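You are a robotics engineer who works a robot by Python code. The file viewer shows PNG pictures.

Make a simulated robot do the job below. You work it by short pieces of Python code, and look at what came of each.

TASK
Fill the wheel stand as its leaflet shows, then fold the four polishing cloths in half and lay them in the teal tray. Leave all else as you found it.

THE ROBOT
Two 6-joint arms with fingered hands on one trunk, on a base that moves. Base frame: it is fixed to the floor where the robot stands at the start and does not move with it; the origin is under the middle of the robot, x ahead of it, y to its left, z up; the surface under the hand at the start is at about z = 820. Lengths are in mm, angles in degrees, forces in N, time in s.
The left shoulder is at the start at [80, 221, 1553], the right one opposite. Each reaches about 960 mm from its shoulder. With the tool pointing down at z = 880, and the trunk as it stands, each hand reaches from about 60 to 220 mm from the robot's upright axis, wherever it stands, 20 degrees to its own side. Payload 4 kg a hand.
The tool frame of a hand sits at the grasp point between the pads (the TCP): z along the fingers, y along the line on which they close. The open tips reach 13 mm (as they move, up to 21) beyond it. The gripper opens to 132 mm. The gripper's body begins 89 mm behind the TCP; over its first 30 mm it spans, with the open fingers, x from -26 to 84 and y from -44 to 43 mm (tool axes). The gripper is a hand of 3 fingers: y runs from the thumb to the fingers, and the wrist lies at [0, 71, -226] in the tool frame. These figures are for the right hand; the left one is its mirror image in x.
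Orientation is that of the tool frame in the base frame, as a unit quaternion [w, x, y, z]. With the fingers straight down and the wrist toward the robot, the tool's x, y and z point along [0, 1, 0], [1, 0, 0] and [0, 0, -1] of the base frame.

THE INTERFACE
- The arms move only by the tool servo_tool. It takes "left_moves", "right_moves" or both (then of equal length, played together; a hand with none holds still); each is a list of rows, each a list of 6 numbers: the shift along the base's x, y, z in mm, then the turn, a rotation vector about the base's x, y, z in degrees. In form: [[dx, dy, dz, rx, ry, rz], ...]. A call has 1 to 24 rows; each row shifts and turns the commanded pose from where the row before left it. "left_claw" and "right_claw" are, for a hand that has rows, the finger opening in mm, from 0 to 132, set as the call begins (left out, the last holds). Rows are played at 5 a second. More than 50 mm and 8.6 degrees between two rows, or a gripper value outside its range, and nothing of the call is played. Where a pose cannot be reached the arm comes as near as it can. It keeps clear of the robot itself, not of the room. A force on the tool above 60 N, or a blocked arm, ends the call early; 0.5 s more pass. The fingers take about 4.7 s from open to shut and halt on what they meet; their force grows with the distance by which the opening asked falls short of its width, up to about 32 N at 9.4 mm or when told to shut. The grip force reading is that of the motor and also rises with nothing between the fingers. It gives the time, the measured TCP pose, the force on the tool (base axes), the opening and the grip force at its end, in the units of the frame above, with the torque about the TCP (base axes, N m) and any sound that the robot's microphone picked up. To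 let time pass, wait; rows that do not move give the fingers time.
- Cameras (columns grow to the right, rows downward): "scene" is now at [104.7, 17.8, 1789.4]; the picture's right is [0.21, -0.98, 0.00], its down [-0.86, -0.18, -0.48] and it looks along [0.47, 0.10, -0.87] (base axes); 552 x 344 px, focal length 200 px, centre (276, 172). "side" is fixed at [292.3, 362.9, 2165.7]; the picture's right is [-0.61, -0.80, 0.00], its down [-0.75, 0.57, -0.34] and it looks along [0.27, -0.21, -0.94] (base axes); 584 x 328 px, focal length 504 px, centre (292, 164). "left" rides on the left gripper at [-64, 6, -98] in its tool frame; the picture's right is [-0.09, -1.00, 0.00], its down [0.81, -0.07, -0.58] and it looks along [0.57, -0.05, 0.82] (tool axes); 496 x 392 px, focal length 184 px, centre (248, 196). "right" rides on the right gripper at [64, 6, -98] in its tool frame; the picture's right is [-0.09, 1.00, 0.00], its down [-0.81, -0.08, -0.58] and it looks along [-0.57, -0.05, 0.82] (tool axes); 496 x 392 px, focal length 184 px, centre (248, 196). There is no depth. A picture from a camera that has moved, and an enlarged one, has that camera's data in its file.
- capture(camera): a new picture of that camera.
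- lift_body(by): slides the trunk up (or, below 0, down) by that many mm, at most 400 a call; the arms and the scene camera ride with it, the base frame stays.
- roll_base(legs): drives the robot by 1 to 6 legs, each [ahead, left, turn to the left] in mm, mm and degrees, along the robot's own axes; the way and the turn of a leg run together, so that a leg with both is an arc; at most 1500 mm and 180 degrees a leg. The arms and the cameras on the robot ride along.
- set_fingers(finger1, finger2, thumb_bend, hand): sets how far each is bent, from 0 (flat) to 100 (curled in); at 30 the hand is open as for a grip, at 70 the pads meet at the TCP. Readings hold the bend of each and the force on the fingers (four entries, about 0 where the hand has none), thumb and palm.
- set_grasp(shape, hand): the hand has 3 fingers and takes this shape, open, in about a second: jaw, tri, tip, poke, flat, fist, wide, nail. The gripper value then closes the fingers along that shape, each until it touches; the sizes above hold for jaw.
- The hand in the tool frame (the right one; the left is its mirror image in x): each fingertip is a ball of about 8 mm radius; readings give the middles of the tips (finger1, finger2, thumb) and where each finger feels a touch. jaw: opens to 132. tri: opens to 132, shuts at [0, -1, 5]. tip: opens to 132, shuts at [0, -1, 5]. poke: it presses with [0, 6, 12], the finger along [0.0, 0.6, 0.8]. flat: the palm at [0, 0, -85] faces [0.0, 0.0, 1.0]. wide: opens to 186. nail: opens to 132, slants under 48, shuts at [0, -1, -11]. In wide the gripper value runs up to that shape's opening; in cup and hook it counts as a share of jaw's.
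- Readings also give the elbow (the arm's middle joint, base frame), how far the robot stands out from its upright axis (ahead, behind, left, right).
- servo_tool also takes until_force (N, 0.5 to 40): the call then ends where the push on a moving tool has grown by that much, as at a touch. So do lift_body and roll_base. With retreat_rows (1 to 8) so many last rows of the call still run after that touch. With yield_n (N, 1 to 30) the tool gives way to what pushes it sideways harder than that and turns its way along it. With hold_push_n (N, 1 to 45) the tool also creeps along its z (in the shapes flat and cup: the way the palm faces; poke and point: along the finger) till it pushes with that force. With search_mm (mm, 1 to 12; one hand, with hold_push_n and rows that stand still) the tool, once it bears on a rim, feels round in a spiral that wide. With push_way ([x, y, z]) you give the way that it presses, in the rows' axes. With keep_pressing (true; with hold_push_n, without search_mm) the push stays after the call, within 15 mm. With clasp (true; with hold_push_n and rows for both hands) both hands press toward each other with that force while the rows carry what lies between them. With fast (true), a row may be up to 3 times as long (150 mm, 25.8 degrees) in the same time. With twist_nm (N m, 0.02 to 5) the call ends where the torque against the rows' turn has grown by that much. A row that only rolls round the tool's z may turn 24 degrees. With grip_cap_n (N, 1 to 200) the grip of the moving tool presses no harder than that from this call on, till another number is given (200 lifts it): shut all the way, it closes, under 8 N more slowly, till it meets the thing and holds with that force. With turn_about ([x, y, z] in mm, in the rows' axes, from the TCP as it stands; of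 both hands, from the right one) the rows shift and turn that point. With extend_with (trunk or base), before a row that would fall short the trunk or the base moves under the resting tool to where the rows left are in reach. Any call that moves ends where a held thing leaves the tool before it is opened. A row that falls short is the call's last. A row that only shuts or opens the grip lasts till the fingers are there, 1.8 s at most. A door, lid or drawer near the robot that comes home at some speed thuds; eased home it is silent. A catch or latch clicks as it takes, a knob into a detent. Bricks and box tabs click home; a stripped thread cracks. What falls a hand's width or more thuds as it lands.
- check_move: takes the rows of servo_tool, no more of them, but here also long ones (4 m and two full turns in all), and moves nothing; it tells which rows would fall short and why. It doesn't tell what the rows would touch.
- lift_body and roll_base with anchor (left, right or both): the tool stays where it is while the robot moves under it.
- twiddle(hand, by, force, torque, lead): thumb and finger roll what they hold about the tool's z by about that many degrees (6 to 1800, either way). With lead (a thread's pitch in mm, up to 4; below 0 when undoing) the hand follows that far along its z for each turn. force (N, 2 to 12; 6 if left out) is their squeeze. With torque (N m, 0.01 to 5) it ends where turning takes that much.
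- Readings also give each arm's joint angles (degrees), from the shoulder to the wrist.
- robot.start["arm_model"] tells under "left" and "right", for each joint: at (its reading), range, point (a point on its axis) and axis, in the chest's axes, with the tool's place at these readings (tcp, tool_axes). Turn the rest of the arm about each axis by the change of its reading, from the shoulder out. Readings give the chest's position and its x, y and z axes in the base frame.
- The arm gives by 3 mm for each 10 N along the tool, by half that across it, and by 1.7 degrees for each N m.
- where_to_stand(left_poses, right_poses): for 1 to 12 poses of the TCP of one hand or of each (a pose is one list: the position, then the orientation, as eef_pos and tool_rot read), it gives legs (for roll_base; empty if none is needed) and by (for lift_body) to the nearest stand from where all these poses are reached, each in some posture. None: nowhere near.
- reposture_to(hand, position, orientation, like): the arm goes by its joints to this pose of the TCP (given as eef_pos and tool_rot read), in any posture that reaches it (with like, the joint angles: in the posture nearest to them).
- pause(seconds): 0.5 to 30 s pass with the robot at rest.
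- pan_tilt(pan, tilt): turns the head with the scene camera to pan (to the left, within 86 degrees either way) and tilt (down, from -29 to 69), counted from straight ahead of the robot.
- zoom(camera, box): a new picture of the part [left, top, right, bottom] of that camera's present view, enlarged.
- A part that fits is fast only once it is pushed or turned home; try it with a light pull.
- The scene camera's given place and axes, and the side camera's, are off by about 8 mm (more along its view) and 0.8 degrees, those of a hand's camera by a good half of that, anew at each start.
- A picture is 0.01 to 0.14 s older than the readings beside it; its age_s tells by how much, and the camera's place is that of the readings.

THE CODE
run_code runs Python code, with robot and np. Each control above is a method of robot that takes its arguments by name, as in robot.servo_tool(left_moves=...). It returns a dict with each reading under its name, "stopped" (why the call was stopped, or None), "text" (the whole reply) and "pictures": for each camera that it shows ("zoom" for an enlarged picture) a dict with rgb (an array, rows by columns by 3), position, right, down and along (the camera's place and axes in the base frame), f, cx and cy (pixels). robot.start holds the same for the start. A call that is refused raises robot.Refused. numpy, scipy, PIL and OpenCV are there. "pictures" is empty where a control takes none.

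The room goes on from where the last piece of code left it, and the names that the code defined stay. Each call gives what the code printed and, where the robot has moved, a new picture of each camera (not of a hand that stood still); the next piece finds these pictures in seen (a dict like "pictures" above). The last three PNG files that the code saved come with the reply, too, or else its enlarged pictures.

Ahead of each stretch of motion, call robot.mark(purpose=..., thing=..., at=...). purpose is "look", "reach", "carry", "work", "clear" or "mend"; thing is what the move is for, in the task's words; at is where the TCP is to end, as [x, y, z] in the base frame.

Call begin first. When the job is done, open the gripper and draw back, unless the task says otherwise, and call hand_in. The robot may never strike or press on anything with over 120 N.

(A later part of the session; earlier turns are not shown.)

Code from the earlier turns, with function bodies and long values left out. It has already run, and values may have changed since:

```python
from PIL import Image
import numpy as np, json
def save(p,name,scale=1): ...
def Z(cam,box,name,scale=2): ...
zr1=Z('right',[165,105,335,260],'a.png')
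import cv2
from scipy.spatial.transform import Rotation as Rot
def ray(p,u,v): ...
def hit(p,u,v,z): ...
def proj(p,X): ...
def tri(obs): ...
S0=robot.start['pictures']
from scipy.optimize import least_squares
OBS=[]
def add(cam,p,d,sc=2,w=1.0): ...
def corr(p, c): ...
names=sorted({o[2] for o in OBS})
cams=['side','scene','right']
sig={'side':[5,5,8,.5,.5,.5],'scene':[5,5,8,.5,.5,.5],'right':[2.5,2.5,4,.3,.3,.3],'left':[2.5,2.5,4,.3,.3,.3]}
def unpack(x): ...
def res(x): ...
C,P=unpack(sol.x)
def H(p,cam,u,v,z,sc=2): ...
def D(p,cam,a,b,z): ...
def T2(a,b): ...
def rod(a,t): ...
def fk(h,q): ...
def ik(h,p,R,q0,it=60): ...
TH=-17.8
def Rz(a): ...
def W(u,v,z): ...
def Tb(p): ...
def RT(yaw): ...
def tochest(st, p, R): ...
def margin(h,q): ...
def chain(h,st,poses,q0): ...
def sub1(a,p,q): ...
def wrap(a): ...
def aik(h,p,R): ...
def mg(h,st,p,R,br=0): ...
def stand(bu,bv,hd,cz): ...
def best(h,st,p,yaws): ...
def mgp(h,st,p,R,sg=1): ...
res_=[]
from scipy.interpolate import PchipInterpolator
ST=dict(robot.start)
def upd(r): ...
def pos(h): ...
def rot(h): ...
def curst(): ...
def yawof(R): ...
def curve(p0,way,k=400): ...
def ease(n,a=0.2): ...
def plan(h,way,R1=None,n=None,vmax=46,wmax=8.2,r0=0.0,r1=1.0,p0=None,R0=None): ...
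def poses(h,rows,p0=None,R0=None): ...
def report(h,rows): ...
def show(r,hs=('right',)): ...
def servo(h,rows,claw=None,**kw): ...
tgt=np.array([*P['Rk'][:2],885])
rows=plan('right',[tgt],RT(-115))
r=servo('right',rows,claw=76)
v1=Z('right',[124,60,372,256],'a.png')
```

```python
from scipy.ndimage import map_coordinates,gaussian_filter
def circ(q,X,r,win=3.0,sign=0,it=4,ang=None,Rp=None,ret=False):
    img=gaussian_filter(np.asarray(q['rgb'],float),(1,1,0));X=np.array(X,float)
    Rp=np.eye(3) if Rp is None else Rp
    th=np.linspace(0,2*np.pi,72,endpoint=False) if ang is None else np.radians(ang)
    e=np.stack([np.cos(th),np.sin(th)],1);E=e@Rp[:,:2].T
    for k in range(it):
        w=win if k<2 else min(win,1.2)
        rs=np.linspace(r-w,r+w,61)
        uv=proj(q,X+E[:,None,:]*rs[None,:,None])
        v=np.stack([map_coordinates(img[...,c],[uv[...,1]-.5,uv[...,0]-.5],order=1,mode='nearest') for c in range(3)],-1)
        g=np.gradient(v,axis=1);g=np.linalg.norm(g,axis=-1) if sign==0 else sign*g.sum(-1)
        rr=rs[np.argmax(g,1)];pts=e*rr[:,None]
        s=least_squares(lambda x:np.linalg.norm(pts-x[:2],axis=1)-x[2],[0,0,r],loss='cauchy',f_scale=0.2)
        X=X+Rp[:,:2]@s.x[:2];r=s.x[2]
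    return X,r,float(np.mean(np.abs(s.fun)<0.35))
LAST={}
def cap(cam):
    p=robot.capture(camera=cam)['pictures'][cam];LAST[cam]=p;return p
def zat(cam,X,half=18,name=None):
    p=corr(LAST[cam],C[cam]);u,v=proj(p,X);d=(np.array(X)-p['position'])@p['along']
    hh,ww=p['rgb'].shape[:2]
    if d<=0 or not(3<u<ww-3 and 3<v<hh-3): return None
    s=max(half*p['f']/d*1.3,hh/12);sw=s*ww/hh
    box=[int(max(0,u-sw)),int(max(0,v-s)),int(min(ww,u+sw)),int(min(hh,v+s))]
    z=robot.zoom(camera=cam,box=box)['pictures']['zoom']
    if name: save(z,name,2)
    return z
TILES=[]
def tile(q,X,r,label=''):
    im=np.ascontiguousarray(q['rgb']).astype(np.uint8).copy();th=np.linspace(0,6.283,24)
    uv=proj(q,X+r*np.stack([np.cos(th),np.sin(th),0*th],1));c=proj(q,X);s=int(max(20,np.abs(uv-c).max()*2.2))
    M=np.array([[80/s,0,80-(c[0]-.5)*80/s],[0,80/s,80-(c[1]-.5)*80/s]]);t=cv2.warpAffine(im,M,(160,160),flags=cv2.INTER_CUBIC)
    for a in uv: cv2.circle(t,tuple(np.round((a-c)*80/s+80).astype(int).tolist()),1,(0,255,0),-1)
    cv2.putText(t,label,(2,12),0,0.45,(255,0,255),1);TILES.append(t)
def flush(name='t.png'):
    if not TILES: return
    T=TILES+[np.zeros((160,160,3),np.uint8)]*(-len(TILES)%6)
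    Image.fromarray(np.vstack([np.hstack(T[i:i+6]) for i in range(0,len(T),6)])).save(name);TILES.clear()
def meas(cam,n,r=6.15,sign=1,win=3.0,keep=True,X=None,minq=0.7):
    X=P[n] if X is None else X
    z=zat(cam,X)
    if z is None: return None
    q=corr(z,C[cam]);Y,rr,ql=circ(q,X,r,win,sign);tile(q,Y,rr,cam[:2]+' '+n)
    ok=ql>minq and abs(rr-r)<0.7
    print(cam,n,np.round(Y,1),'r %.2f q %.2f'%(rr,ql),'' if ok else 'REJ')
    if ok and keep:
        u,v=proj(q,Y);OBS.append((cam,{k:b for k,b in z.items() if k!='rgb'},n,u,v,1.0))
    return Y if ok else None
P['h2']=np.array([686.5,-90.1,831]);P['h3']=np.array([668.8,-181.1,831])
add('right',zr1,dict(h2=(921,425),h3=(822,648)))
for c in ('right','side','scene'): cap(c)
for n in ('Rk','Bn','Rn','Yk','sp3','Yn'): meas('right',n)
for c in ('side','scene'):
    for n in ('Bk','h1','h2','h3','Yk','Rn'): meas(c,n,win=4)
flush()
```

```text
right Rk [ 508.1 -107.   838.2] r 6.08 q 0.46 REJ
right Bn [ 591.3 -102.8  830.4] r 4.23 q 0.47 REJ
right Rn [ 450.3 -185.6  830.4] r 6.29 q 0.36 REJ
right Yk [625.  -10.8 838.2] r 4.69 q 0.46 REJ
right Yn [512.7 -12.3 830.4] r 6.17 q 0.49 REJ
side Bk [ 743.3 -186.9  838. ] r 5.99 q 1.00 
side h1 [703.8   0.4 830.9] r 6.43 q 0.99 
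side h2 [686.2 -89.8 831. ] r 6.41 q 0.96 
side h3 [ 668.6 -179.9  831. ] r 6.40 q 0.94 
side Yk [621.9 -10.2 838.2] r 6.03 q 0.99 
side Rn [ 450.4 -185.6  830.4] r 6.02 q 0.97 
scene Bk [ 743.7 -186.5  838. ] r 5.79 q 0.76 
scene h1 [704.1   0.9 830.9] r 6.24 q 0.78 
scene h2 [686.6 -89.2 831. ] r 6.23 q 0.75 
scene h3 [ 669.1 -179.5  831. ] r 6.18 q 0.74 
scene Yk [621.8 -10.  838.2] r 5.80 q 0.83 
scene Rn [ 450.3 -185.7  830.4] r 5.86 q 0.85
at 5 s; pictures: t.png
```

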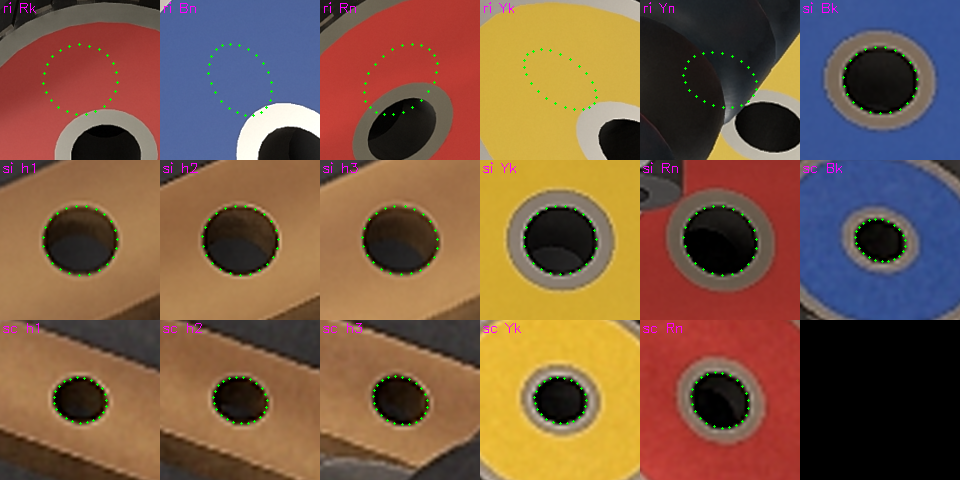

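```python
def refit(verbose=True):
    global names,cams,C,P
    names=sorted({o[2] for o in OBS});cams=sorted({o[0] for o in OBS})
    ci={c:i for i,c in enumerate(cams)};ni={n:i for i,n in enumerate(names)};nc=len(cams)
    oc=np.array([ci[o[0]] for o in OBS]);on=np.array([ni[o[2]] for o in OBS])
    Rm=np.array([np.array([o[1]['right'],o[1]['down'],o[1]['along']]).T for o in OBS]);po=np.array([o[1]['position'] for o in OBS])
    xy=np.array([[(o[3]-o[1]['cx'])/o[1]['f'],(o[4]-o[1]['cy'])/o[1]['f']] for o in OBS])
    keys=[(o[0],)+tuple(np.round(o[1]['position'],0)) for o in OBS];uk=sorted(set(keys));ov=np.array([uk.index(k) for k in keys])
    vs=np.array([0.05 if k[0]=='side' else 0.5 for k in uk])
    w=np.array([o[5] for o in OBS]);sg=np.array([sig[c] for c in cams])
    def res(x):
        Cc=x[:6*nc].reshape(-1,6);Pp=x[6*nc:6*nc+3*len(names)].reshape(-1,3);V=x[6*nc+3*len(names):].reshape(-1,3)
        Xc=np.einsum('nij,ni->nj',Rm,Pp[on]-po-V[ov])-Cc[oc,:3]
        Xc=Rot.from_rotvec(-np.radians(Cc[oc,3:])).apply(Xc)
        r=list(((Xc[:,:2]-xy*Xc[:,2:])/0.25*w[:,None]).ravel())+list((Cc/sg).ravel())+list((V/vs[:,None]).ravel())
        g=lambda n:Pp[ni[n]]
        for L,s in [(['dR','dB','dY','l1','l2','l3','l4'],.1),(['dR','k1','k2','k3','k4'],.7),(['pR','pB','pY'],.1),(['sp1','sp2','sp3'],.1),(['Yk','Rk','Bk'],.1),(['Yn','Rn','Bn'],.1),(['h1','h2','h3'],.1)]:
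            for a in L[1:]: r.append((g(a)[2]-g(L[0])[2])/s)
        for c in 'RBY': r+=list((g('p'+c)[:2]-g('d'+c)[:2])/0.1)
        for n,z,s in ZP: r.append((g(n)[2]-z)/s)
        return np.array(r)
    x0=np.concatenate([C.get(c,np.zeros(6)) for c in cams]+[P[n] for n in names]+[np.zeros(3*len(uk))])
    s=least_squares(res,x0,loss='soft_l1',f_scale=2)
    for c in cams: C[c]=s.x[6*ci[c]:6*ci[c]+6]
    for n in names: P[n]=s.x[6*nc+3*ni[n]:6*nc+3*ni[n]+3]
    print('rms',np.sqrt(np.mean(s.fun**2)),{c:np.round(C[c],2).tolist() for c in cams})
    print('view shifts',[(k[0],np.round(v,1).tolist()) for k,v in zip(uk,s.x[6*nc+3*len(names):].reshape(-1,3))][-12:])
    if verbose: print({n:np.round(P[n],1).tolist() for n in names if n[0] not in 'kl'})
ZP=[]
print({k:b for k,b in LAST['right'].items() if k!='rgb'},v1['position'])
n0=len(OBS)
add('right',v1,dict(Rk=(503,438),Bn=(160,151),Rn=(956,316),Yn=(269,632)))
add('right',LAST['right'],dict(Yk=(73,160),sp3=(15,182)),sc=1,w=0.3)
refit()
del OBS[n0:]
for n in ('Rk','Bn','Rn','Yk','sp3','Yn'): meas('right',n)
refit()
flush()
```

```text
{'position': array([ 546.6, -153.8,  983.4]), 'right': array([-0.7, -0.7,  0. ]), 'down': array([-0.5,  0.6,  0.6]), 'along': array([-0.4,  0.4, -0.8]), 'f': 183.6, 'cx': 248.0, 'cy': 196.0, 'age_s': 0.11} [ 546.6 -153.8  983.4]
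rms 0.6645548584512199 {'right': [-4.01, -1.78, -3.29, -0.04, 0.04, -0.04], 'scene': [-4.12, -2.9, 5.47, -0.31, 1.06, -0.12], 'side': [1.95, 0.35, -1.43, 0.8, 0.17, -0.0]}
view shifts [('right', [0.1, -0.0, 0.2]), ('right', [-0.1, 0.0, -0.2]), ('scene', [0.1, 0.0, -0.0]), ('scene', [-0.1, 0.0, 0.0]), ('side', [-0.0, -0.0, 0.0])]
{'Bk': [738.5, -181.8, 841.0], 'Bn': [584.9, -97.9, 833.0], 'Rk': [501.1, -99.7, 841.0], 'Rn': [447.2, -180.8, 833.0], 'Yk': [617.9, -6.1, 841.0], 'Yn': [506.3, -9.1, 833.0], 'dB': [615.3, 211.9, 839.8], 'dR': [641.0, 299.5, 839.8], 'dY': [589.4, 124.2, 839.8], 'h1': [699.0, 4.8, 834.9], 'h2': [681.4, -84.8, 834.9], 'h3': [663.8, -174.6, 835.0], 'pB': [615.3, 211.9, 913.0], 'pR': [641.0, 299.5, 913.0], 'pY': [589.4, 124.2, 913.0], 'sp1': [700.0, 210.9, 833.1], 'sp2': [688.7, 120.6, 833.1], 'sp3': [657.9, 65.3, 833.1]}
right Rk [500.8 -99.6 841. ] r 6.02 q 1.00 
right Bn [584.4 -97.8 833. ] r 6.03 q 1.00 
right Rn [ 447.1 -180.6  833. ] r 6.04 q 1.00 
right Yk [617.5  -5.9 841. ] r 6.02 q 1.00 
right sp3 [657.4  65.7 833.1] r 6.06 q 1.00 
right Yn [505.8  -8.9 833. ] r 5.99 q 1.00 
rms 0.6615275559356341 {'right': [-4.25, -1.83, -3.5, -0.04, 0.06, -0.03], 'scene': [-4.24, -2.75, 5.39, -0.3, 1.06, -0.13], 'side': [1.85, 0.54, -1.43, 0.8, 0.17, -0.0]}
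view shifts [('right', [0.1, -0.0, 0.2]), ('right', [-0.1, 0.0, -0.2]), ('scene', [0.1, 0.0, -0.0]), ('scene', [-0.1, 0.0, -0.0]), ('side', [-0.0, -0.0, 0.0])]
{'Bk': [738.4, -181.6, 841.2], 'Bn': [584.7, -97.8, 833.2], 'Rk': [501.0, -99.6, 841.2], 'Rn': [447.1, -180.7, 833.2], 'Yk': [617.8, -6.0, 841.2], 'Yn': [506.2, -9.0, 833.2], 'dB': [615.1, 212.1, 840.0], 'dR': [640.9, 299.7, 840.0], 'dY': [589.2, 124.4, 840.0], 'h1': [698.8, 5.0, 835.2], 'h2': [681.2, -84.7, 835.2], 'h3': [663.7, -174.4, 835.2], 'pB': [615.1, 212.1, 913.2], 'pR': [640.9, 299.6, 913.2], 'pY': [589.3, 124.4, 913.2], 'sp1': [699.8, 211.0, 833.4], 'sp2': [688.5, 120.7, 833.5], 'sp3': [657.7, 65.5, 833.4]}
at 5 s; pictures: t.png
```

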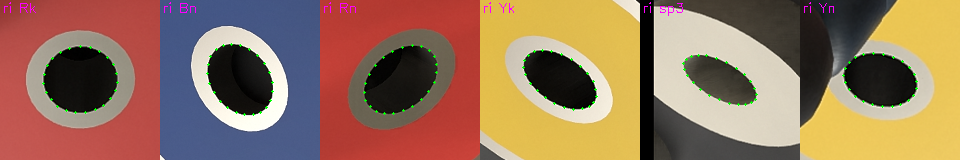

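```python
def over(p,cam,curves,name='a.png',sc=2):
    q=corr(p,C[cam]);im=cv2.resize(np.ascontiguousarray(p['rgb']).astype(np.uint8),None,fx=sc,fy=sc,interpolation=cv2.INTER_CUBIC)
    for c in curves:
        for a in proj(q,np.atleast_2d(c)): cv2.circle(im,tuple(np.round(a*sc-.5).astype(int).tolist()),1,(0,255,0),-1)
    Image.fromarray(im).save(name)
def ring(X,r,n=48): 
    th=np.linspace(0,2*np.pi,n,endpoint=False);return np.array(X)+r*np.stack([np.cos(th),np.sin(th),0*th],1)
def ball(q,X,r):
    d=X-q['position'];d/=np.linalg.norm(d);a=np.cross(d,[1,0,0]);a/=np.linalg.norm(a);b=np.cross(d,a);th=np.linspace(0,6.28,30)
    return X+r*(np.outer(np.cos(th),a)+np.outer(np.sin(th),b))
q=corr(v1,C['right'])
cs=[ball(q,pos('right')+rot('right')@np.array(t),8) for t in ST['right_fingertips']]
cs+=[ring(P['Rk'],26.8),ring([*P['Rk'][:2],821],27),ring([*P['Rn'][:2],821],27),ring([*P['Bn'][:2],821],27)]
over(v1,'right',cs)
```

```text
at 5 s; pictures: a.png
```

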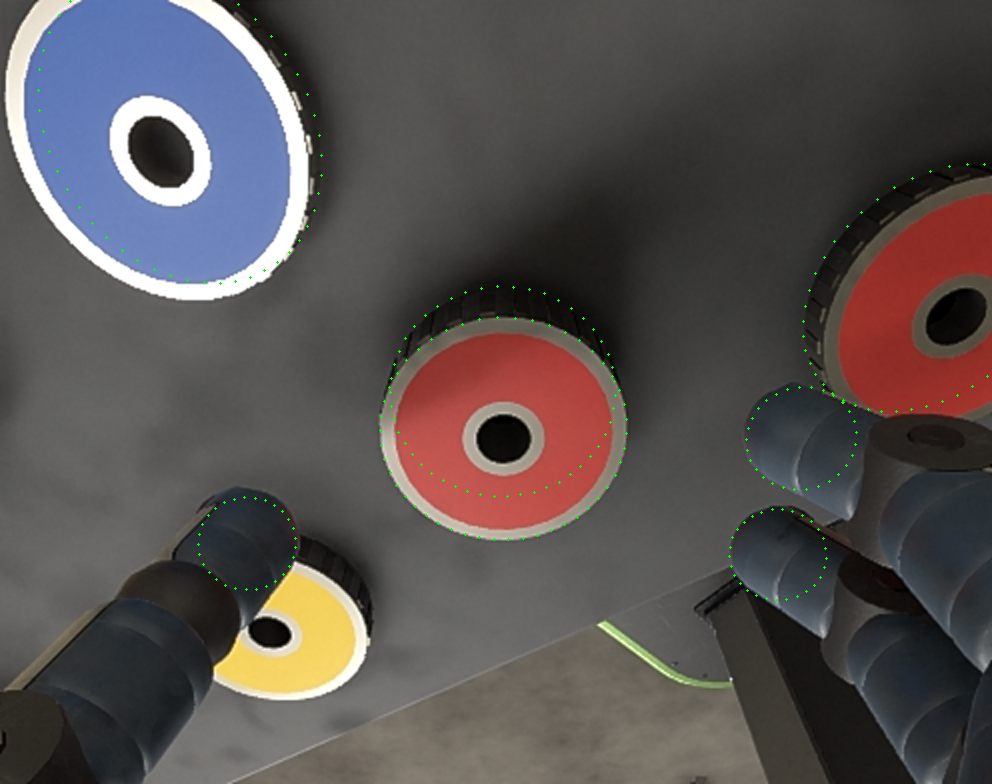

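```python
ZT=821
g=np.array([*P['Rk'][:2],836.5])
robot.mark(purpose='reach',thing='thick red wheel',at=g.tolist())
rows=plan('right',[g+[0,0,20],g],RT(-115),vmax=16)
r=servo('right',rows)
r=servo('right',[[0]*6],claw=0,grip_cap_n=14)
print(r['text'])
v2=Z('right',[124,100,372,296],'a.png')
```

```text
right t 6.8 stop None pos [500.5 -99.9 836.7] tab [507.1  57.9 836.7] yaw -115.0 zax [0.003, -0.003, -1.0] F [0.3, -0.2, 0.0] w 75.7 grip 0.1
right t 8.7 stop None pos [501.2 -99.8 836.3] tab [507.7  58.2 836.3] yaw -115.0 zax [0.002, -0.005, -1.0] F [1.1, 0.9, -0.1] w 46.4 grip 14.2
time_s: 8.7
left_eef_pos: [442.7, 593.9, 958.5]
left_tool_rot: [0.0, 0.707, 0.707, -0.001]
left_contact_force: [0.1, -0.1, 0.4]
left_mean force: [0.06, -0.2, 0.06]
left_wrist_torque: [0.02, -0.01, -0.01]
left_width: 131.9
left_finger_force: 0.0
left_shape: jaw
left_bend: [30.0, 30.0, 30.0]
left_finger forces: [0.0, 0.1, 0.0, 0.0, 0.0, 0.0]
left_fingertips: [[-12.3, 73.9, 5.8], [11.5, 73.9, 5.1], [0.1, -75.1, 4.3]]
left_joint angles: [40.8, 32.2, 0.0, 52.4, -27.4, -114.3, -45.6]
left_elbow: [256.0, 373.0, 1256.0]
right_eef_pos: [501.2, -99.8, 836.3]
right_tool_rot: [0.002, 0.931, -0.365, 0.002]
right_contact_force: [1.1, 0.9, -0.1]
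right_mean force: [0.52, 0.23, 0.08]
right_wrist_torque: [-0.07, 0.05, 0.0]
right_width: 46.4
right_finger_force: 14.2
right_shape: jaw
right_bend: [57.0, 56.0, 55.0]
right_finger forces: [6.2, 6.4, 0.1, 0.0, 13.4, 0.0]
right_fingertips: [[11.4, 30.1, 4.4], [-11.8, 29.8, 4.8], [-0.7, -33.5, 4.2]]
right_touch: [[10.1, 23.4, 4.7], [-10.0, 24.6, 5.0], [-1.0, -27.1, 3.8]]
right_joint angles: [-10.5, 2.2, 0.0, 74.3, 31.4, -46.9, 127.5]
right_elbow: [132.0, -211.0, 1180.0]
right joints allow a turn about the tool's z of: [20.0, -320.0]
trunk travel left (down, up): [-806.0, 34.0]
robot x, y, heading: [-2.7, -0.2, -0.3]
stands out: [580.0, 290.0, 650.0, 300.0]
chest position: [4.1, 2.2, 1553.1]
chest axes: [[1.0, 0.0001, -0.0027], [-0.0001, 1.0, -0.0014], [0.0027, 0.0014, 1.0]]
head pan, tilt: [12.1, 60.8]
at 9 s; pictures: scene, right, side, a.png
```

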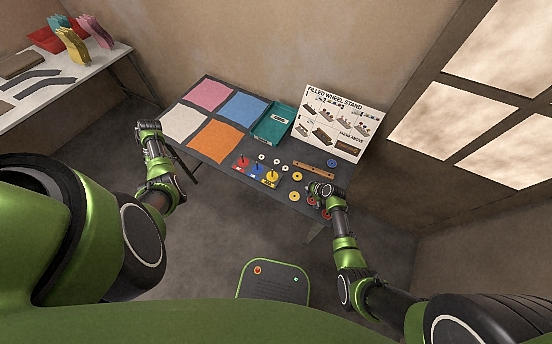

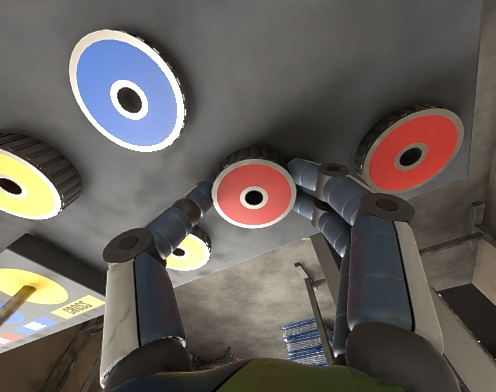

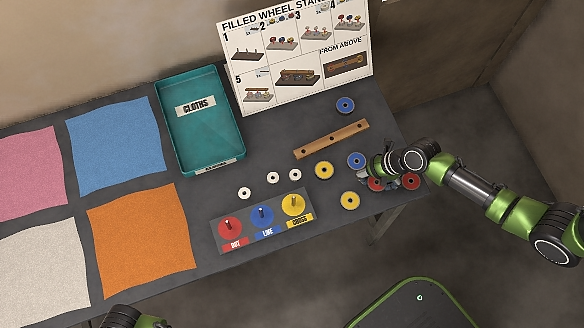

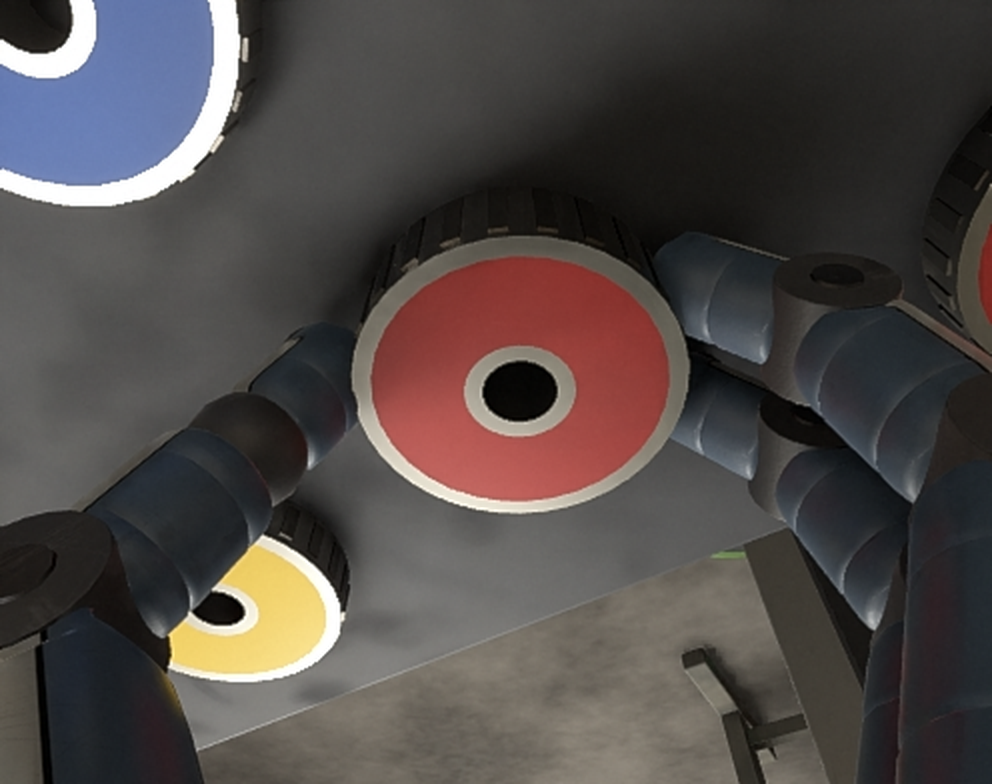

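```python
def held(n,ztop,r=6.05):
    # hole centre of the gripped part while it still lies on the table -> tool frame
    cap('right');Y=meas('right',n,r=r,keep=False,X=np.array([*pos('right')[:2],ztop]))
    t=rot('right').T@(Y-pos('right'));print('in tool',np.round(t,2).tolist());return t
HT=held('Rk',841.1)
def leg(bu,bv,hd):
    x,y,h0=ST['robot x, y, heading'];b=W(bu,bv,0);th=TH+hd-h0
    d=Rz(-(h0+th/2))@(b-[x,y,0]);a=np.radians(th)/2;k=1 if abs(a)<1e-6 else a/np.sin(a)
    return [float(d[0]*k),float(d[1]*k),float(th)]
stA=stand(250,660,0,1553)
for y in (-135,-150,-165): print(y,[(n,z,mg('right',stA,[*P[n][:2],z],RT(y))) for n in ('pR',) for z in (855,950)])
x,y,h0=ST['robot x, y, heading']
rel=Tb(P['pR'])-[250,660,0];rel[2]=950
t=Rz(h0)@rel+[x,y,0]
rows=plan('right',[pos('right')+[0,0,35],np.r_[pos('right')[:2]*0.7+t[:2]*0.3,925],t],RT(-145+17.5),r0=0.15)
report('right',rows);print(leg(250,660,0),t)
robot.mark(purpose='carry',thing='thick red wheel',at=[*P['pR'][:2].tolist(),950])
r=servo('right',rows)
TILES.clear()
```

```text
right Rk [501.3 -99.8 841.1] r 6.00 q 1.00 
in tool [0.15, -0.04, -4.8]
-135 [('pR', 855, (np.float64(31.851706691540528), array([  3.8, -34.1, 106.3,  38.7, -50.4, 111.8]))), ('pR', 950, (np.float64(22.31981126150481), array([  3.7, -38.5, 124.7,  33.1, -61.8, 121.7])))]
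-150 [('pR', 855, (np.float64(30.27361723887782), array([ -2.7, -35.7, 106.9,  28.4, -38.2, 135.4]))), ('pR', 950, (np.float64(21.61250366185186), array([ -2.7, -40.3, 125.4,  22.3, -50.7, 143.9])))]
-165 [('pR', 855, (np.float64(-0.9087869299683007), array([-11.1, -36.4, 107.2,   4.8, -31.1, 172.9]))), ('pR', 950, (np.float64(-2.57229098067387), array([-11.1, -41.1, 125.7,   3.4, -44.8, 174.6])))]
right 8 rows; margins [41, 37, 33, 31, 31, 27, 23, 22] end q [ -0.3 -39.8 125.2  26.7 -54.1 135.6]
[351.49141282708524, 617.3066630985159, -17.5] [ 265.  -180.4  950. ]
right t 10.9 stop None pos [ 264.5 -179.8  950.5] tab [306.8 -90.3 950.5] yaw -127.7 zax [-0.002, 0.001, -1.0] F [0.2, 0.2, -2.8] w 46.4 grip 14.3
at 11 s; pictures: scene, right, side, 062_zoom.png
```

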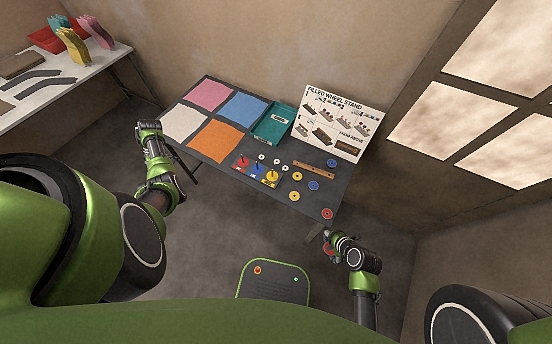

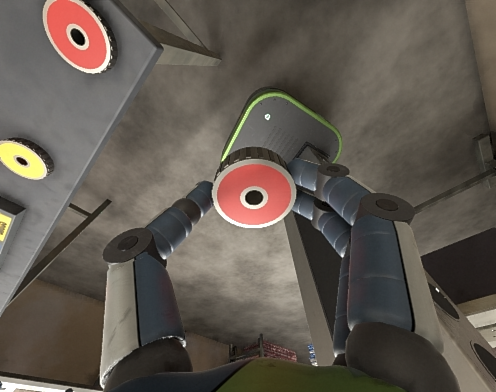

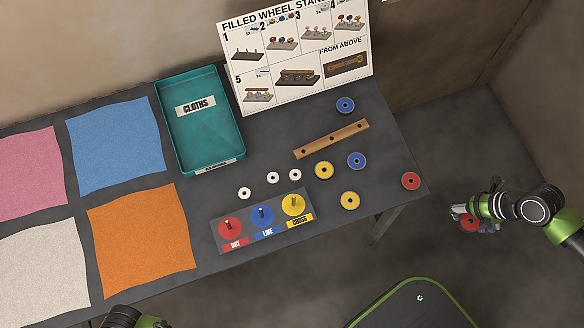

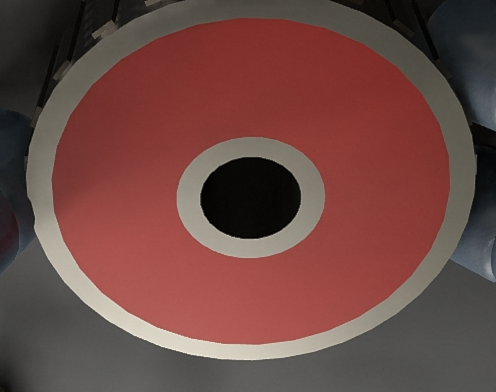

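```python
for c in ('side','scene'):
    cap(c)
    for n in ('sp1','sp2','sp3','Bn','Yn'): meas(c,n,r=6.0,win=2)
    for n in ('pR','pB','pY'): meas(c,n,r=3.15,sign=-1,win=1.5)
flush()
r=upd(robot.roll_base(legs=[leg(250,660,0)]));show(r);print(ST['robot x, y, heading'],Tb([*ST['robot x, y, heading'][:2],0]),ST['chest position'])
```

```text
side sp1 [699.8 210.9 833.4] r 6.00 q 1.00 
side sp2 [688.4 120.7 833.5] r 5.99 q 1.00 
side sp3 [657.6  65.5 833.4] r 5.98 q 0.99 
side Bn [584.6 -97.8 833.2] r 6.01 q 0.97 
side Yn [506.   -9.  833.2] r 6.02 q 0.99 
side pR [640.8 299.6 913.2] r 2.97 q 1.00 
side pB [614.9 212.  913.2] r 2.97 q 0.97 
side pY [589.  124.4 913.2] r 2.94 q 1.00 
scene sp1 [699.9 210.9 833.4] r 5.71 q 0.76 
scene sp2 [688.5 120.8 833.5] r 5.84 q 0.75 
scene sp3 [657.8  65.7 833.4] r 5.76 q 0.75 
scene Bn [584.9 -97.7 833.2] r 5.87 q 0.82 
scene Yn [506.3  -9.1 833.2] r 5.76 q 0.81 
scene pR [641.3 299.7 913.2] r 2.78 q 0.62 REJ
scene pB [615.5 212.  913.2] r 2.79 q 0.58 REJ
scene pY [589.8 124.4 913.2] r 2.74 q 0.78 
right t 15.3 stop None pos [635.3 301.9 950.9] tab [512.6 481.7 950.9] yaw -145.2 zax [-0.004, 0.001, -1.0] F [-0.4, 0.1, -2.7] w 46.4 grip 14.3
[436.4, 553.2, -17.6] [246.4 660.1   0. ] [440.0, 554.1, 1553.1]
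at 15 s; pictures: scene, right, left, side, t.png
```

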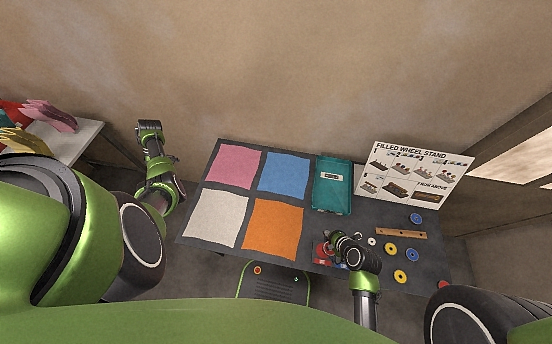

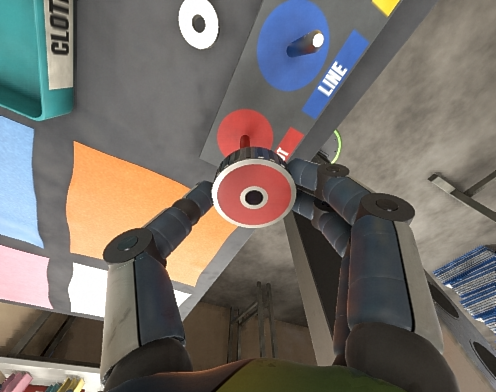

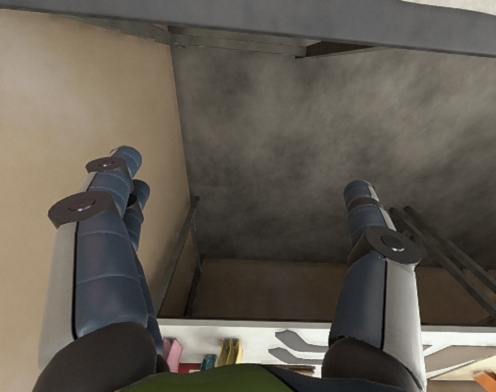

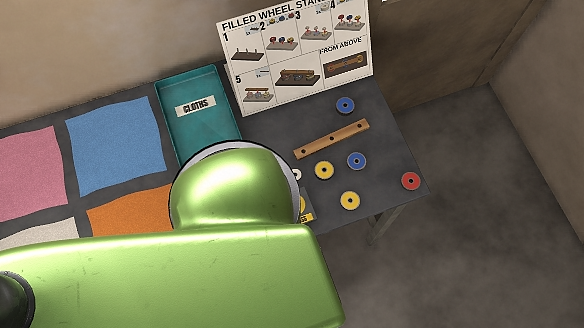

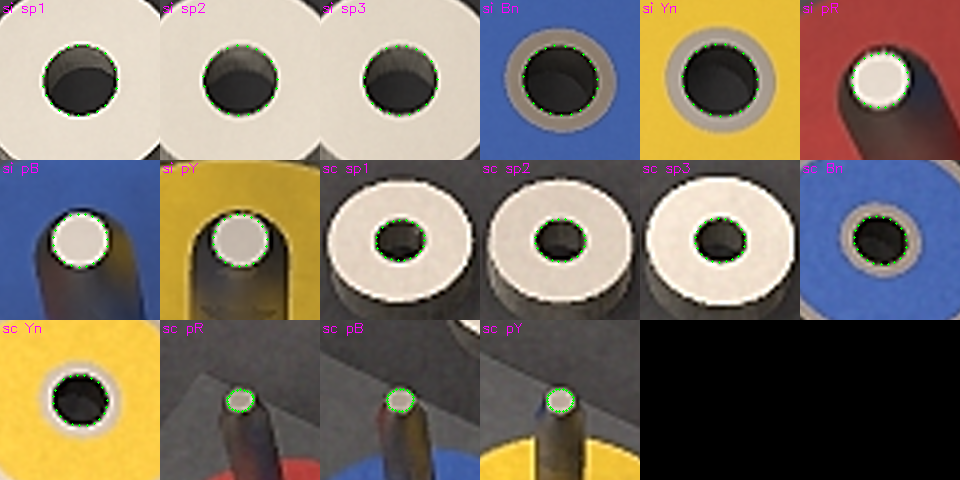

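```python
def measd(cam,n,r,ang=None,win=3,sign=0,keep=True,X=None):
    X=P[n] if X is None else X
    z=zat(cam,X,half=r*1.15)
    if z is None: return None
    q=corr(z,C[cam]);Y,rr,ql=circ(q,X,r,win,sign,ang=ang);tile(q,Y,rr,cam[:2]+' '+n)
    ok=ql>0.6 and abs(rr-r)<1
    print(cam,n,np.round(Y,1),'r %.2f q %.2f'%(rr,ql),'' if ok else 'REJ')
    if ok and keep:
        u,v=proj(q,Y);OBS.append((cam,{k:b for k,b in z.items() if k!='rgb'},n,u,v,1.0))
    return Y if ok else None
cap('right')
meas('right','pB',r=3.0,sign=-1,win=2);meas('right','sp1',r=6.0)
measd('right','dB',32.5);measd('right','dR',32.5)
cap('scene')
for n in ('Bk','h1','h2','h3','Yk','Rn','Bn','Yn','sp3'): meas('scene',n,r=6.2 if n[0]=='h' else 5.9,win=3)
refit();flush()
```

```text
right pB [613.2 211.7 913.2] r 1.85 q 0.68 REJ
right sp1 [701.1 214.6 833.4] r 6.04 q 1.00 
right dB [616.1 215.6 840. ] r 32.10 q 0.94 
right dR [642.1 303.4 840. ] r 32.06 q 0.78 
scene Bk [ 737.2 -182.3  841.2] r 4.71 q 0.39 REJ
scene h1 [701.6   8.9 835.2] r 6.31 q 0.81 
scene h2 [681.4 -86.4 835.2] r 5.56 q 0.36 REJ
scene h3 [ 663.3 -171.7  835.2] r 3.02 q 0.53 REJ
scene Yk [620.6  -2.2 841.2] r 5.96 q 0.82 
scene Rn [ 450.1 -179.6  833.2] r 7.07 q 0.29 REJ
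scene Bn [587.7 -94.  833.2] r 5.99 q 0.79 
scene Yn [509.   -5.3 833.2] r 5.97 q 0.81 
scene sp3 [660.5  69.4 833.4] r 5.89 q 0.85 
rms 0.6178157090742411 {'right': [-3.95, -3.81, -2.48, -0.04, 0.11, -0.09], 'scene': [-5.07, -1.98, 0.12, -0.3, 1.03, -0.18], 'side': [0.46, -0.07, -9.54, 0.74, 0.16, -0.07]}
view shifts [('right', [0.2, 0.1, -0.1]), ('right', [-0.1, -0.0, 0.1]), ('right', [-0.1, -0.1, -0.0]), ('scene', [-0.1, 0.0, -0.0]), ('scene', [0.1, 0.0, -0.0]), ('scene', [-0.1, 0.0, 0.0]), ('scene', [0.0, -0.1, 0.0]), ('side', [-0.0, 0.0, 0.0])]
{'Bk': [740.5, -182.4, 837.7], 'Bn': [585.5, -98.1, 829.6], 'Rk': [501.1, -100.0, 837.7], 'Rn': [446.9, -181.9, 829.6], 'Yk': [618.7, -5.5, 837.7], 'Yn': [506.2, -8.8, 829.6], 'dB': [615.7, 214.2, 836.7], 'dR': [641.7, 302.6, 836.7], 'dY': [589.8, 125.9, 836.7], 'h1': [700.4, 5.6, 831.6], 'h2': [682.8, -84.8, 831.6], 'h3': [665.2, -175.2, 831.6], 'pB': [615.7, 214.2, 910.5], 'pR': [641.6, 302.6, 910.5], 'pY': [589.8, 125.9, 910.5], 'sp1': [701.2, 213.3, 829.9], 'sp2': [689.8, 122.3, 829.9], 'sp3': [658.9, 66.6, 829.9]}
at 15 s; pictures: t.png
```

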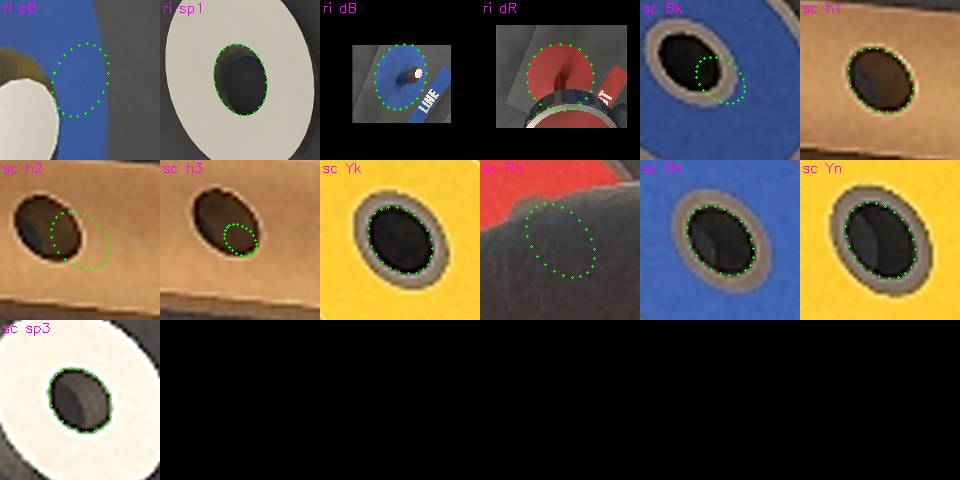

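```python
cap('right')
meas('right','pB',r=3.0,sign=-1,win=2.5)
for n in ('Bk','h2','h3'): meas('scene',n,r=6.2 if n[0]=='h' else 5.9,win=3)
N_A=[i for i,o in enumerate(OBS) if o[0]=='right' and abs(o[1]['position'][1]-LAST['right']['position'][1])<1][0]
print(N_A,len(OBS))
def refit(verbose=True,so=3.0):
    global names,cams,C,P,ODO
    names=sorted({o[2] for o in OBS});cams=sorted({o[0] for o in OBS})
    ci={c:i for i,c in enumerate(cams)};ni={n:i for i,n in enumerate(names)};nc=len(cams)
    oc=np.array([ci[o[0]] for o in OBS]);on=np.array([ni[o[2]] for o in OBS])
    Rm=np.array([np.array([o[1]['right'],o[1]['down'],o[1]['along']]).T for o in OBS]);po=np.array([o[1]['position'] for o in OBS])
    xy=np.array([[(o[3]-o[1]['cx'])/o[1]['f'],(o[4]-o[1]['cy'])/o[1]['f']] for o in OBS])
    keys=[(o[0],)+tuple(np.round(o[1]['position'],0)) for o in OBS];uk=sorted(set(keys),key=keys.index);ov=np.array([uk.index(k) for k in keys])
    old=np.array([(i<N_A and o[0]!='side') for i,o in enumerate(OBS)])
    vs=np.array([0.05 if k[0]=='side' else 0.5 for k in uk])
    w=np.array([o[5] for o in OBS]);sg=np.array([sig[c] for c in cams])
    def res(x):
        od=x[-3:];x=x[:-3]
        Cc=x[:6*nc].reshape(-1,6);Pp=x[6*nc:6*nc+3*len(names)].reshape(-1,3);V=x[6*nc+3*len(names):].reshape(-1,3)
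        X=Pp[on].copy();c0=np.array([436,553,0]);X[old]=(X[old]-c0)@Rz(od[2]).T+c0+[od[0],od[1],0]
        Xc=np.einsum('nij,ni->nj',Rm,X-po-V[ov])-Cc[oc,:3]
        Xc=Rot.from_rotvec(-np.radians(Cc[oc,3:])).apply(Xc)
        r=list(((Xc[:,:2]-xy*Xc[:,2:])/0.25*w[:,None]).ravel())+list((Cc/sg).ravel())+list((V/vs[:,None]).ravel())+list(od/[so,so,so/15])
        g=lambda n:Pp[ni[n]]
        for L,s in [(['dR','dB','dY','l1','l2','l3','l4'],.1),(['dR','k1','k2','k3','k4'],.7),(['pR','pB','pY'],.1),(['sp1','sp2','sp3'],.1),(['Yk','Rk','Bk'],.1),(['Yn','Rn','Bn'],.1),(['h1','h2','h3'],.1)]:
            for a in L[1:]: r.append((g(a)[2]-g(L[0])[2])/s)
        for c in 'RBY': r+=list((g('p'+c)[:2]-g('d'+c)[:2])/0.1)
        for n,z,s in ZP: r.append((g(n)[2]-z)/s)
        return np.array(r)
    x0=np.concatenate([C.get(c,np.zeros(6)) for c in cams]+[P[n] for n in names]+[np.zeros(3*len(uk)+3)])
    s=least_squares(res,x0,loss='soft_l1',f_scale=2)
    for c in cams: C[c]=s.x[6*ci[c]:6*ci[c]+6]
    for n in names: P[n]=s.x[6*nc+3*ni[n]:6*nc+3*ni[n]+3]
    ODO=s.x[-3:]
    print('cost %.1f'%s.cost,'odo',np.round(ODO,2).tolist(),{c:np.round(C[c],2).tolist() for c in cams})
    print('view shifts',[(k[0][:2],np.round(v,1).tolist()) for k,v in zip(uk,s.x[6*nc+3*len(names):-3].reshape(-1,3))][-6:])
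    if verbose: print({n:np.round(P[n],1).tolist() for n in names if n[0] not in 'kl'})
def inhand(r=23.5,t0=(0,0,-3),name='a.png'):
    # circle of known radius r on the held part's top; returns hole centre in tool frame for unit scale
    p,R=pos('right'),rot('right');X=p+R@np.array(t0,float)
    z=zat('right',X,half=30);q=corr(z,C['right'])
    Y,rr,ql=circ(q,X,6.0,3,1,Rp=R);Y2,r2,q2=circ(q,Y,r,2,0,Rp=R);tile(q,Y,rr,'hand')
    print('hole',np.round(R.T@(Y-p),2).tolist(),'r %.3f q %.2f'%(rr,ql),'ring',np.round(R.T@(Y2-p),2).tolist(),'r %.3f q %.2f'%(r2,q2))
    return R.T@(Y-p),r2
for so in (0.05,3):
    refit(so=so)
    inhand(t0=(0,0,836.3-P['Rk'][2]))
    print('pitch',np.linalg.norm(P['pR']-P['pY'])/2)
flush()
```

```text
right pB [616.1 214.1 910.5] r 3.01 q 1.00 
scene Bk [ 740.5 -182.2  837.7] r 5.96 q 0.75 
scene h2 [683.  -84.7 831.6] r 6.39 q 0.79 
scene h3 [ 665.4 -175.1  831.6] r 6.36 q 0.74 
92 104
cost 44.7 odo [-0.0, -0.0, -0.0] {'right': [-3.85, -3.67, -2.4, 0.01, 0.09, -0.1], 'scene': [-5.22, -1.95, 0.21, -0.3, 1.04, -0.17], 'side': [0.68, -0.04, -9.46, 0.74, 0.15, -0.07]}
view shifts [('ri', [-0.1, -0.0, 0.2]), ('sc', [0.1, 0.0, -0.0]), ('ri', [0.2, 0.1, -0.2]), ('sc', [-0.1, 0.0, -0.0]), ('ri', [-0.1, -0.1, -0.0]), ('sc', [0.0, -0.1, 0.0])]
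{'Bk': [740.5, -182.4, 837.7], 'Bn': [585.5, -98.1, 829.6], 'Rk': [501.1, -100.0, 837.7], 'Rn': [446.9, -181.9, 829.6], 'Yk': [618.7, -5.5, 837.7], 'Yn': [506.2, -8.8, 829.6], 'dB': [615.7, 214.2, 836.7], 'dR': [641.7, 302.6, 836.7], 'dY': [589.8, 125.8, 836.7], 'h1': [700.5, 5.6, 831.4], 'h2': [682.8, -84.8, 831.4], 'h3': [665.3, -175.3, 831.5], 'pB': [615.8, 214.2, 910.5], 'pR': [641.6, 302.5, 910.5], 'pY': [589.8, 125.8, 910.5], 'sp1': [701.2, 213.3, 829.9], 'sp2': [689.8, 122.3, 829.9], 'sp3': [658.9, 66.6, 829.9]}
hole [0.14, 0.21, -1.36] r 6.073 q 1.00 ring [-0.01, 0.16, -1.36] r 23.941 q 1.00
pitch 92.07085399423107
cost 43.3 odo [-0.81, -1.67, -0.06] {'right': [-4.14, -2.71, -2.78, 0.01, 0.08, -0.09], 'scene': [-4.38, -2.48, 2.83, -0.32, 1.03, -0.16], 'side': [-0.29, -0.4, -5.27, 0.73, 0.14, -0.11]}
view shifts [('ri', [-0.1, 0.0, 0.0]), ('sc', [0.2, 0.0, -0.0]), ('ri', [0.0, -0.1, -0.0]), ('sc', [-0.1, 0.0, -0.0]), ('ri', [0.1, -0.0, -0.1]), ('sc', [-0.1, -0.0, 0.0])]
{'Bk': [740.8, -179.9, 839.3], 'Bn': [586.5, -96.1, 831.2], 'Rk': [502.5, -98.1, 839.3], 'Rn': [448.5, -179.6, 831.2], 'Yk': [619.5, -3.8, 839.3], 'Yn': [507.5, -7.2, 831.2], 'dB': [616.3, 215.0, 838.4], 'dR': [642.1, 303.0, 838.4], 'dY': [590.5, 126.9, 838.4], 'h1': [700.9, 7.3, 833.2], 'h2': [683.4, -82.8, 833.2], 'h3': [665.9, -172.8, 833.2], 'pB': [616.3, 215.0, 911.9], 'pR': [642.1, 302.9, 911.9], 'pY': [590.6, 126.9, 911.9], 'sp1': [701.4, 214.1, 831.5], 'sp2': [690.2, 123.5, 831.6], 'sp3': [659.4, 68.0, 831.5]}
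hole [0.2, -0.11, -3.02] r 6.023 q 1.00 ring [0.04, -0.16, -3.02] r 23.736 q 1.00
pitch 91.69200287803734
at 15 s; pictures: t.png
```

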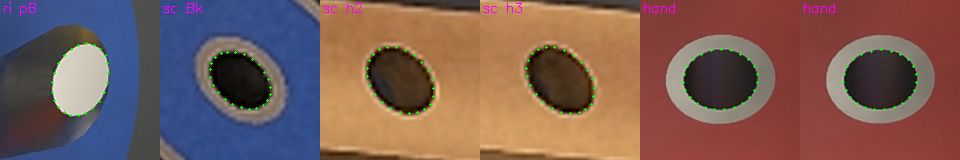

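```python
YAWP=-145
def above(pin,t,z,yaw,way=(),**kw):
    R=RT(yaw);g=np.array([*(P[pin][:2]-(R@t)[:2]),z])
    return g,plan('right',list(way)+[g],R,**kw)
robot.mark(purpose='carry',thing='thick red wheel',at=[642,303,855])
g,rows=above('pR',np.array([0.1,0,0]),934,YAWP,vmax=10)
r=servo('right',rows)
e=g-pos('right');print('err',e)
```

```text
right t 16.3 stop None pos [641.4 302.8 934.5] tab [518.1 484.4 934.5] yaw -145.2 zax [0.002, -0.001, -1.0] F [0.5, 0.4, -3.3] w 46.4 grip 13.8
err [ 0.6  0.2 -0.5]
at 16 s; pictures: scene, right, side
```

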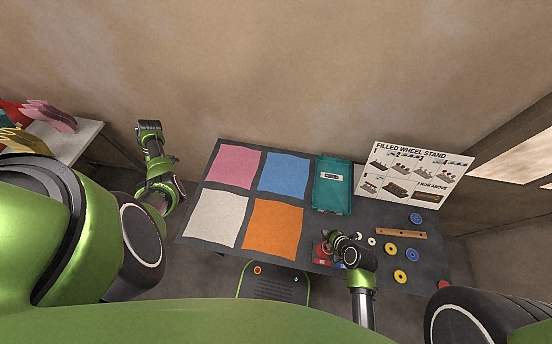

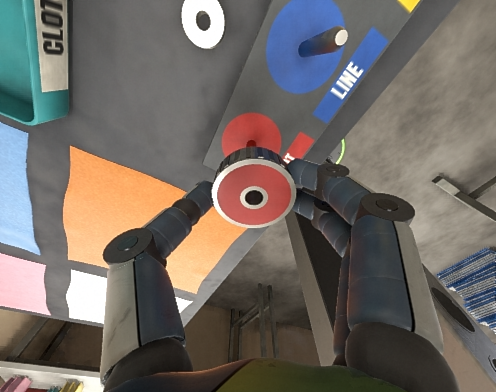

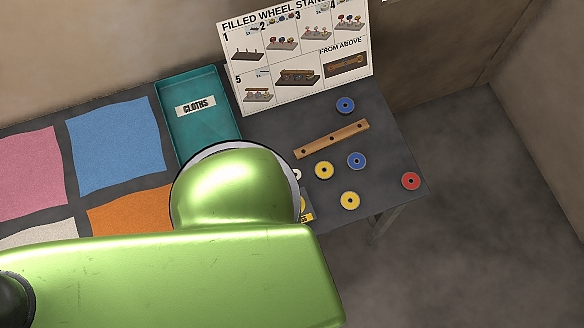

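```python
cap('right');meas('right','pB',r=3.0,sign=-1,win=2.5);meas('right','sp1',r=6.0);measd('right','dB',32.3);TILES.clear()
def slide(g,zend,F=5):
    e=g-pos('right');d=pos('right')[2]-zend
    steps=[2,3,4,5,5];rest=d-sum(steps)-6
    n=max(1,int(np.ceil(rest/5)));steps+= [rest/n]*n+[3,2,1,1,1]
    rows=np.zeros((len(steps),6));rows[:,2]=-np.array(steps);rows[0,:2]=e[:2]
    return servo('right',rows,until_force=F)
r=slide(g,855.3)
print(r['text'][:0],ST['right_finger forces'])
v=Z('right',[124,100,372,296],'a.png')
```

```text
right pB [616.2 214.8 911.9] r 2.99 q 1.00 
right sp1 [701.5 214.  831.5] r 6.07 q 1.00 
right dB [616.1 214.9 838.4] r 32.20 q 0.83 
right t 21.1 stop stopped in row 21 (right hand): the force on the tool changed by as much as was asked; the commanded pose now lies on the row's line, as far along as the tool got pos [641.8 302.8 856.1] tab [518.5 484.5 856.1] yaw -145.2 zax [0.0, -0.003, -1.0] F [-0.5, -1.2, -1.0] w 46.5 grip 14.2
 [6.5, 7.8, 0.1, 0.0, 13.0, 0.1]
at 21 s; pictures: scene, right, side, a.png
```

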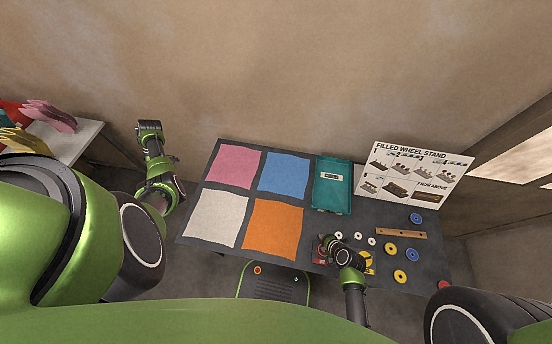

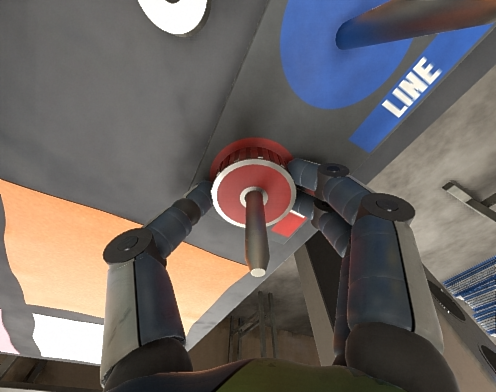

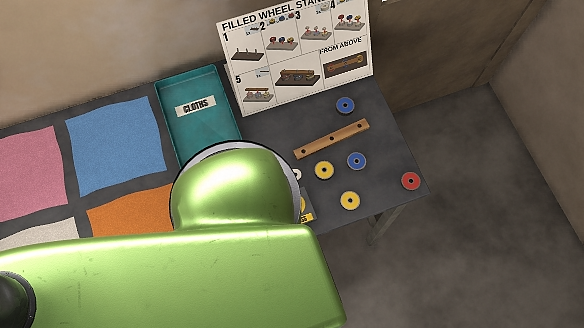

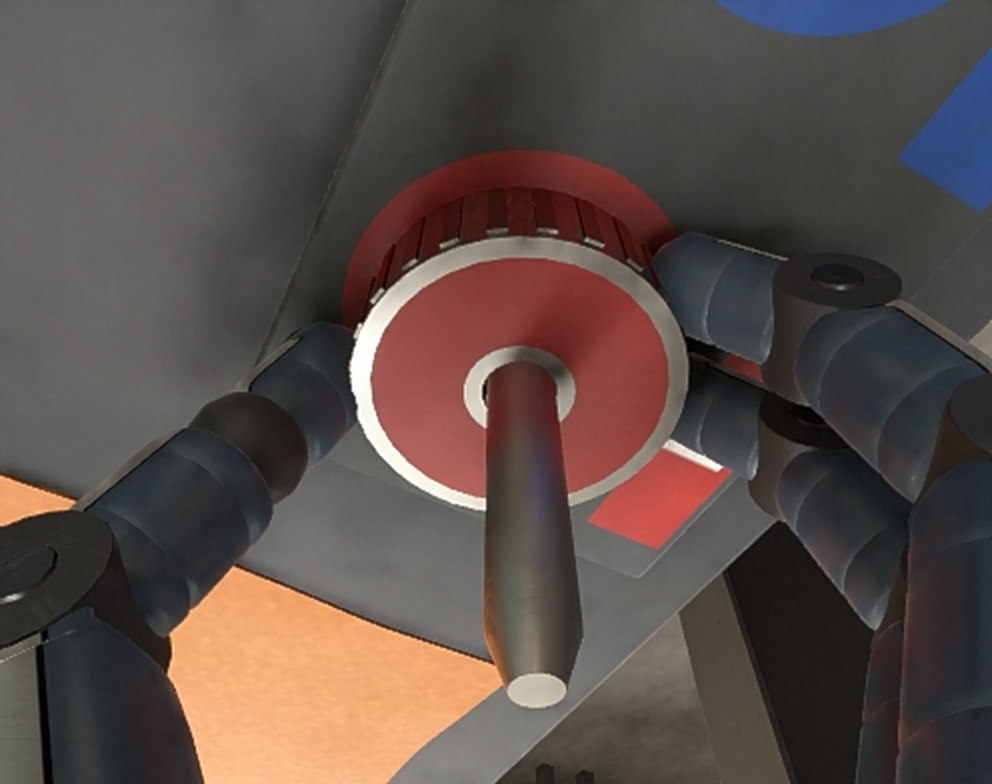

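```python
cap('right');meas('right','pR',r=3.0,sign=-1,win=2.0);refit();TILES.clear()
def leave_to(n,yaw,claw,thing,zpre=862,zc=938,open1=None):
    p=pos('right');t=np.array([*P[n][:2],zpre])
    robot.mark(purpose='clear',thing=CUR,at=[*p[:2].tolist(),zc])
    servo('right',[[0]*6],claw=open1 or claw)
    p=pos('right');d=t-p;d[2]=0;L=np.linalg.norm(d);d/=L
    way=[[*p[:2],(p[2]+zc)/2-8],[*p[:2],zc-12],np.r_[(p+d*min(30,L*.3))[:2],zc+3]]
    if L>160: way+=[np.r_[(p+d*max(L*0.55,110))[:2],zc-3]]
    way+=[np.r_[(t-d*8)[:2],zpre+25],t]
    up=(zc-12-p[2]);tot=up+L+(zc-zpre)*0.6
    rows=plan('right',way,RT(yaw),r0=min(0.5,up/tot),r1=0.95,vmax=40)
    report('right',rows)
    robot.mark(purpose='reach',thing=thing,at=[*t[:2].tolist(),834])
    return servo('right',rows,claw=claw)
for y in (-150,-165,-180): print(y,mg('right',curst(),[*P['Bk'][:2],836],RT(y)),mg('right',curst(),[*P['Bk'][:2],900],RT(y))[0])
```

```text
right pR [641.9 301.9 911.9] r 2.99 q 1.00 
cost 43.9 odo [-0.67, -1.29, -0.06] {'right': [-4.18, -2.77, -2.73, 0.02, 0.09, -0.1], 'scene': [-4.44, -2.2, 2.41, -0.31, 1.03, -0.17], 'side': [0.28, -0.13, -5.91, 0.75, 0.12, -0.12]}
view shifts [('ri', [0.0, -0.1, -0.1]), ('sc', [-0.1, 0.0, -0.0]), ('ri', [-0.0, -0.1, -0.0]), ('sc', [-0.1, -0.1, 0.0]), ('ri', [-0.0, -0.0, -0.2]), ('ri', [0.1, 0.2, 0.2])]
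{'Bk': [740.8, -180.3, 839.1], 'Bn': [586.4, -96.5, 831.0], 'Rk': [502.3, -98.5, 839.1], 'Rn': [448.3, -180.1, 831.0], 'Yk': [619.4, -4.2, 839.1], 'Yn': [507.3, -7.5, 831.0], 'dB': [616.2, 214.8, 838.1], 'dR': [641.9, 302.8, 838.1], 'dY': [590.4, 126.7, 838.1], 'h1': [700.9, 6.9, 832.9], 'h2': [683.4, -83.2, 832.9], 'h3': [665.9, -173.3, 832.9], 'pB': [616.2, 214.8, 911.6], 'pR': [641.9, 302.8, 911.6], 'pY': [590.5, 126.7, 911.6], 'sp1': [701.4, 213.9, 831.3], 'sp2': [690.1, 123.2, 831.3], 'sp3': [659.4, 67.7, 831.2]}
-150 (np.float64(-24.75863900698596), None) 34.956096809234424
-165 (np.float64(-11.754791056778572), None) 43.66111646265253
-180 (np.float64(13.780375342404), array([ 47.3,  39.4,  15.8,  50.8, -37.1,  96. ])) 49.656743501872654
at 21 s; pictures: 117_zoom.png
```

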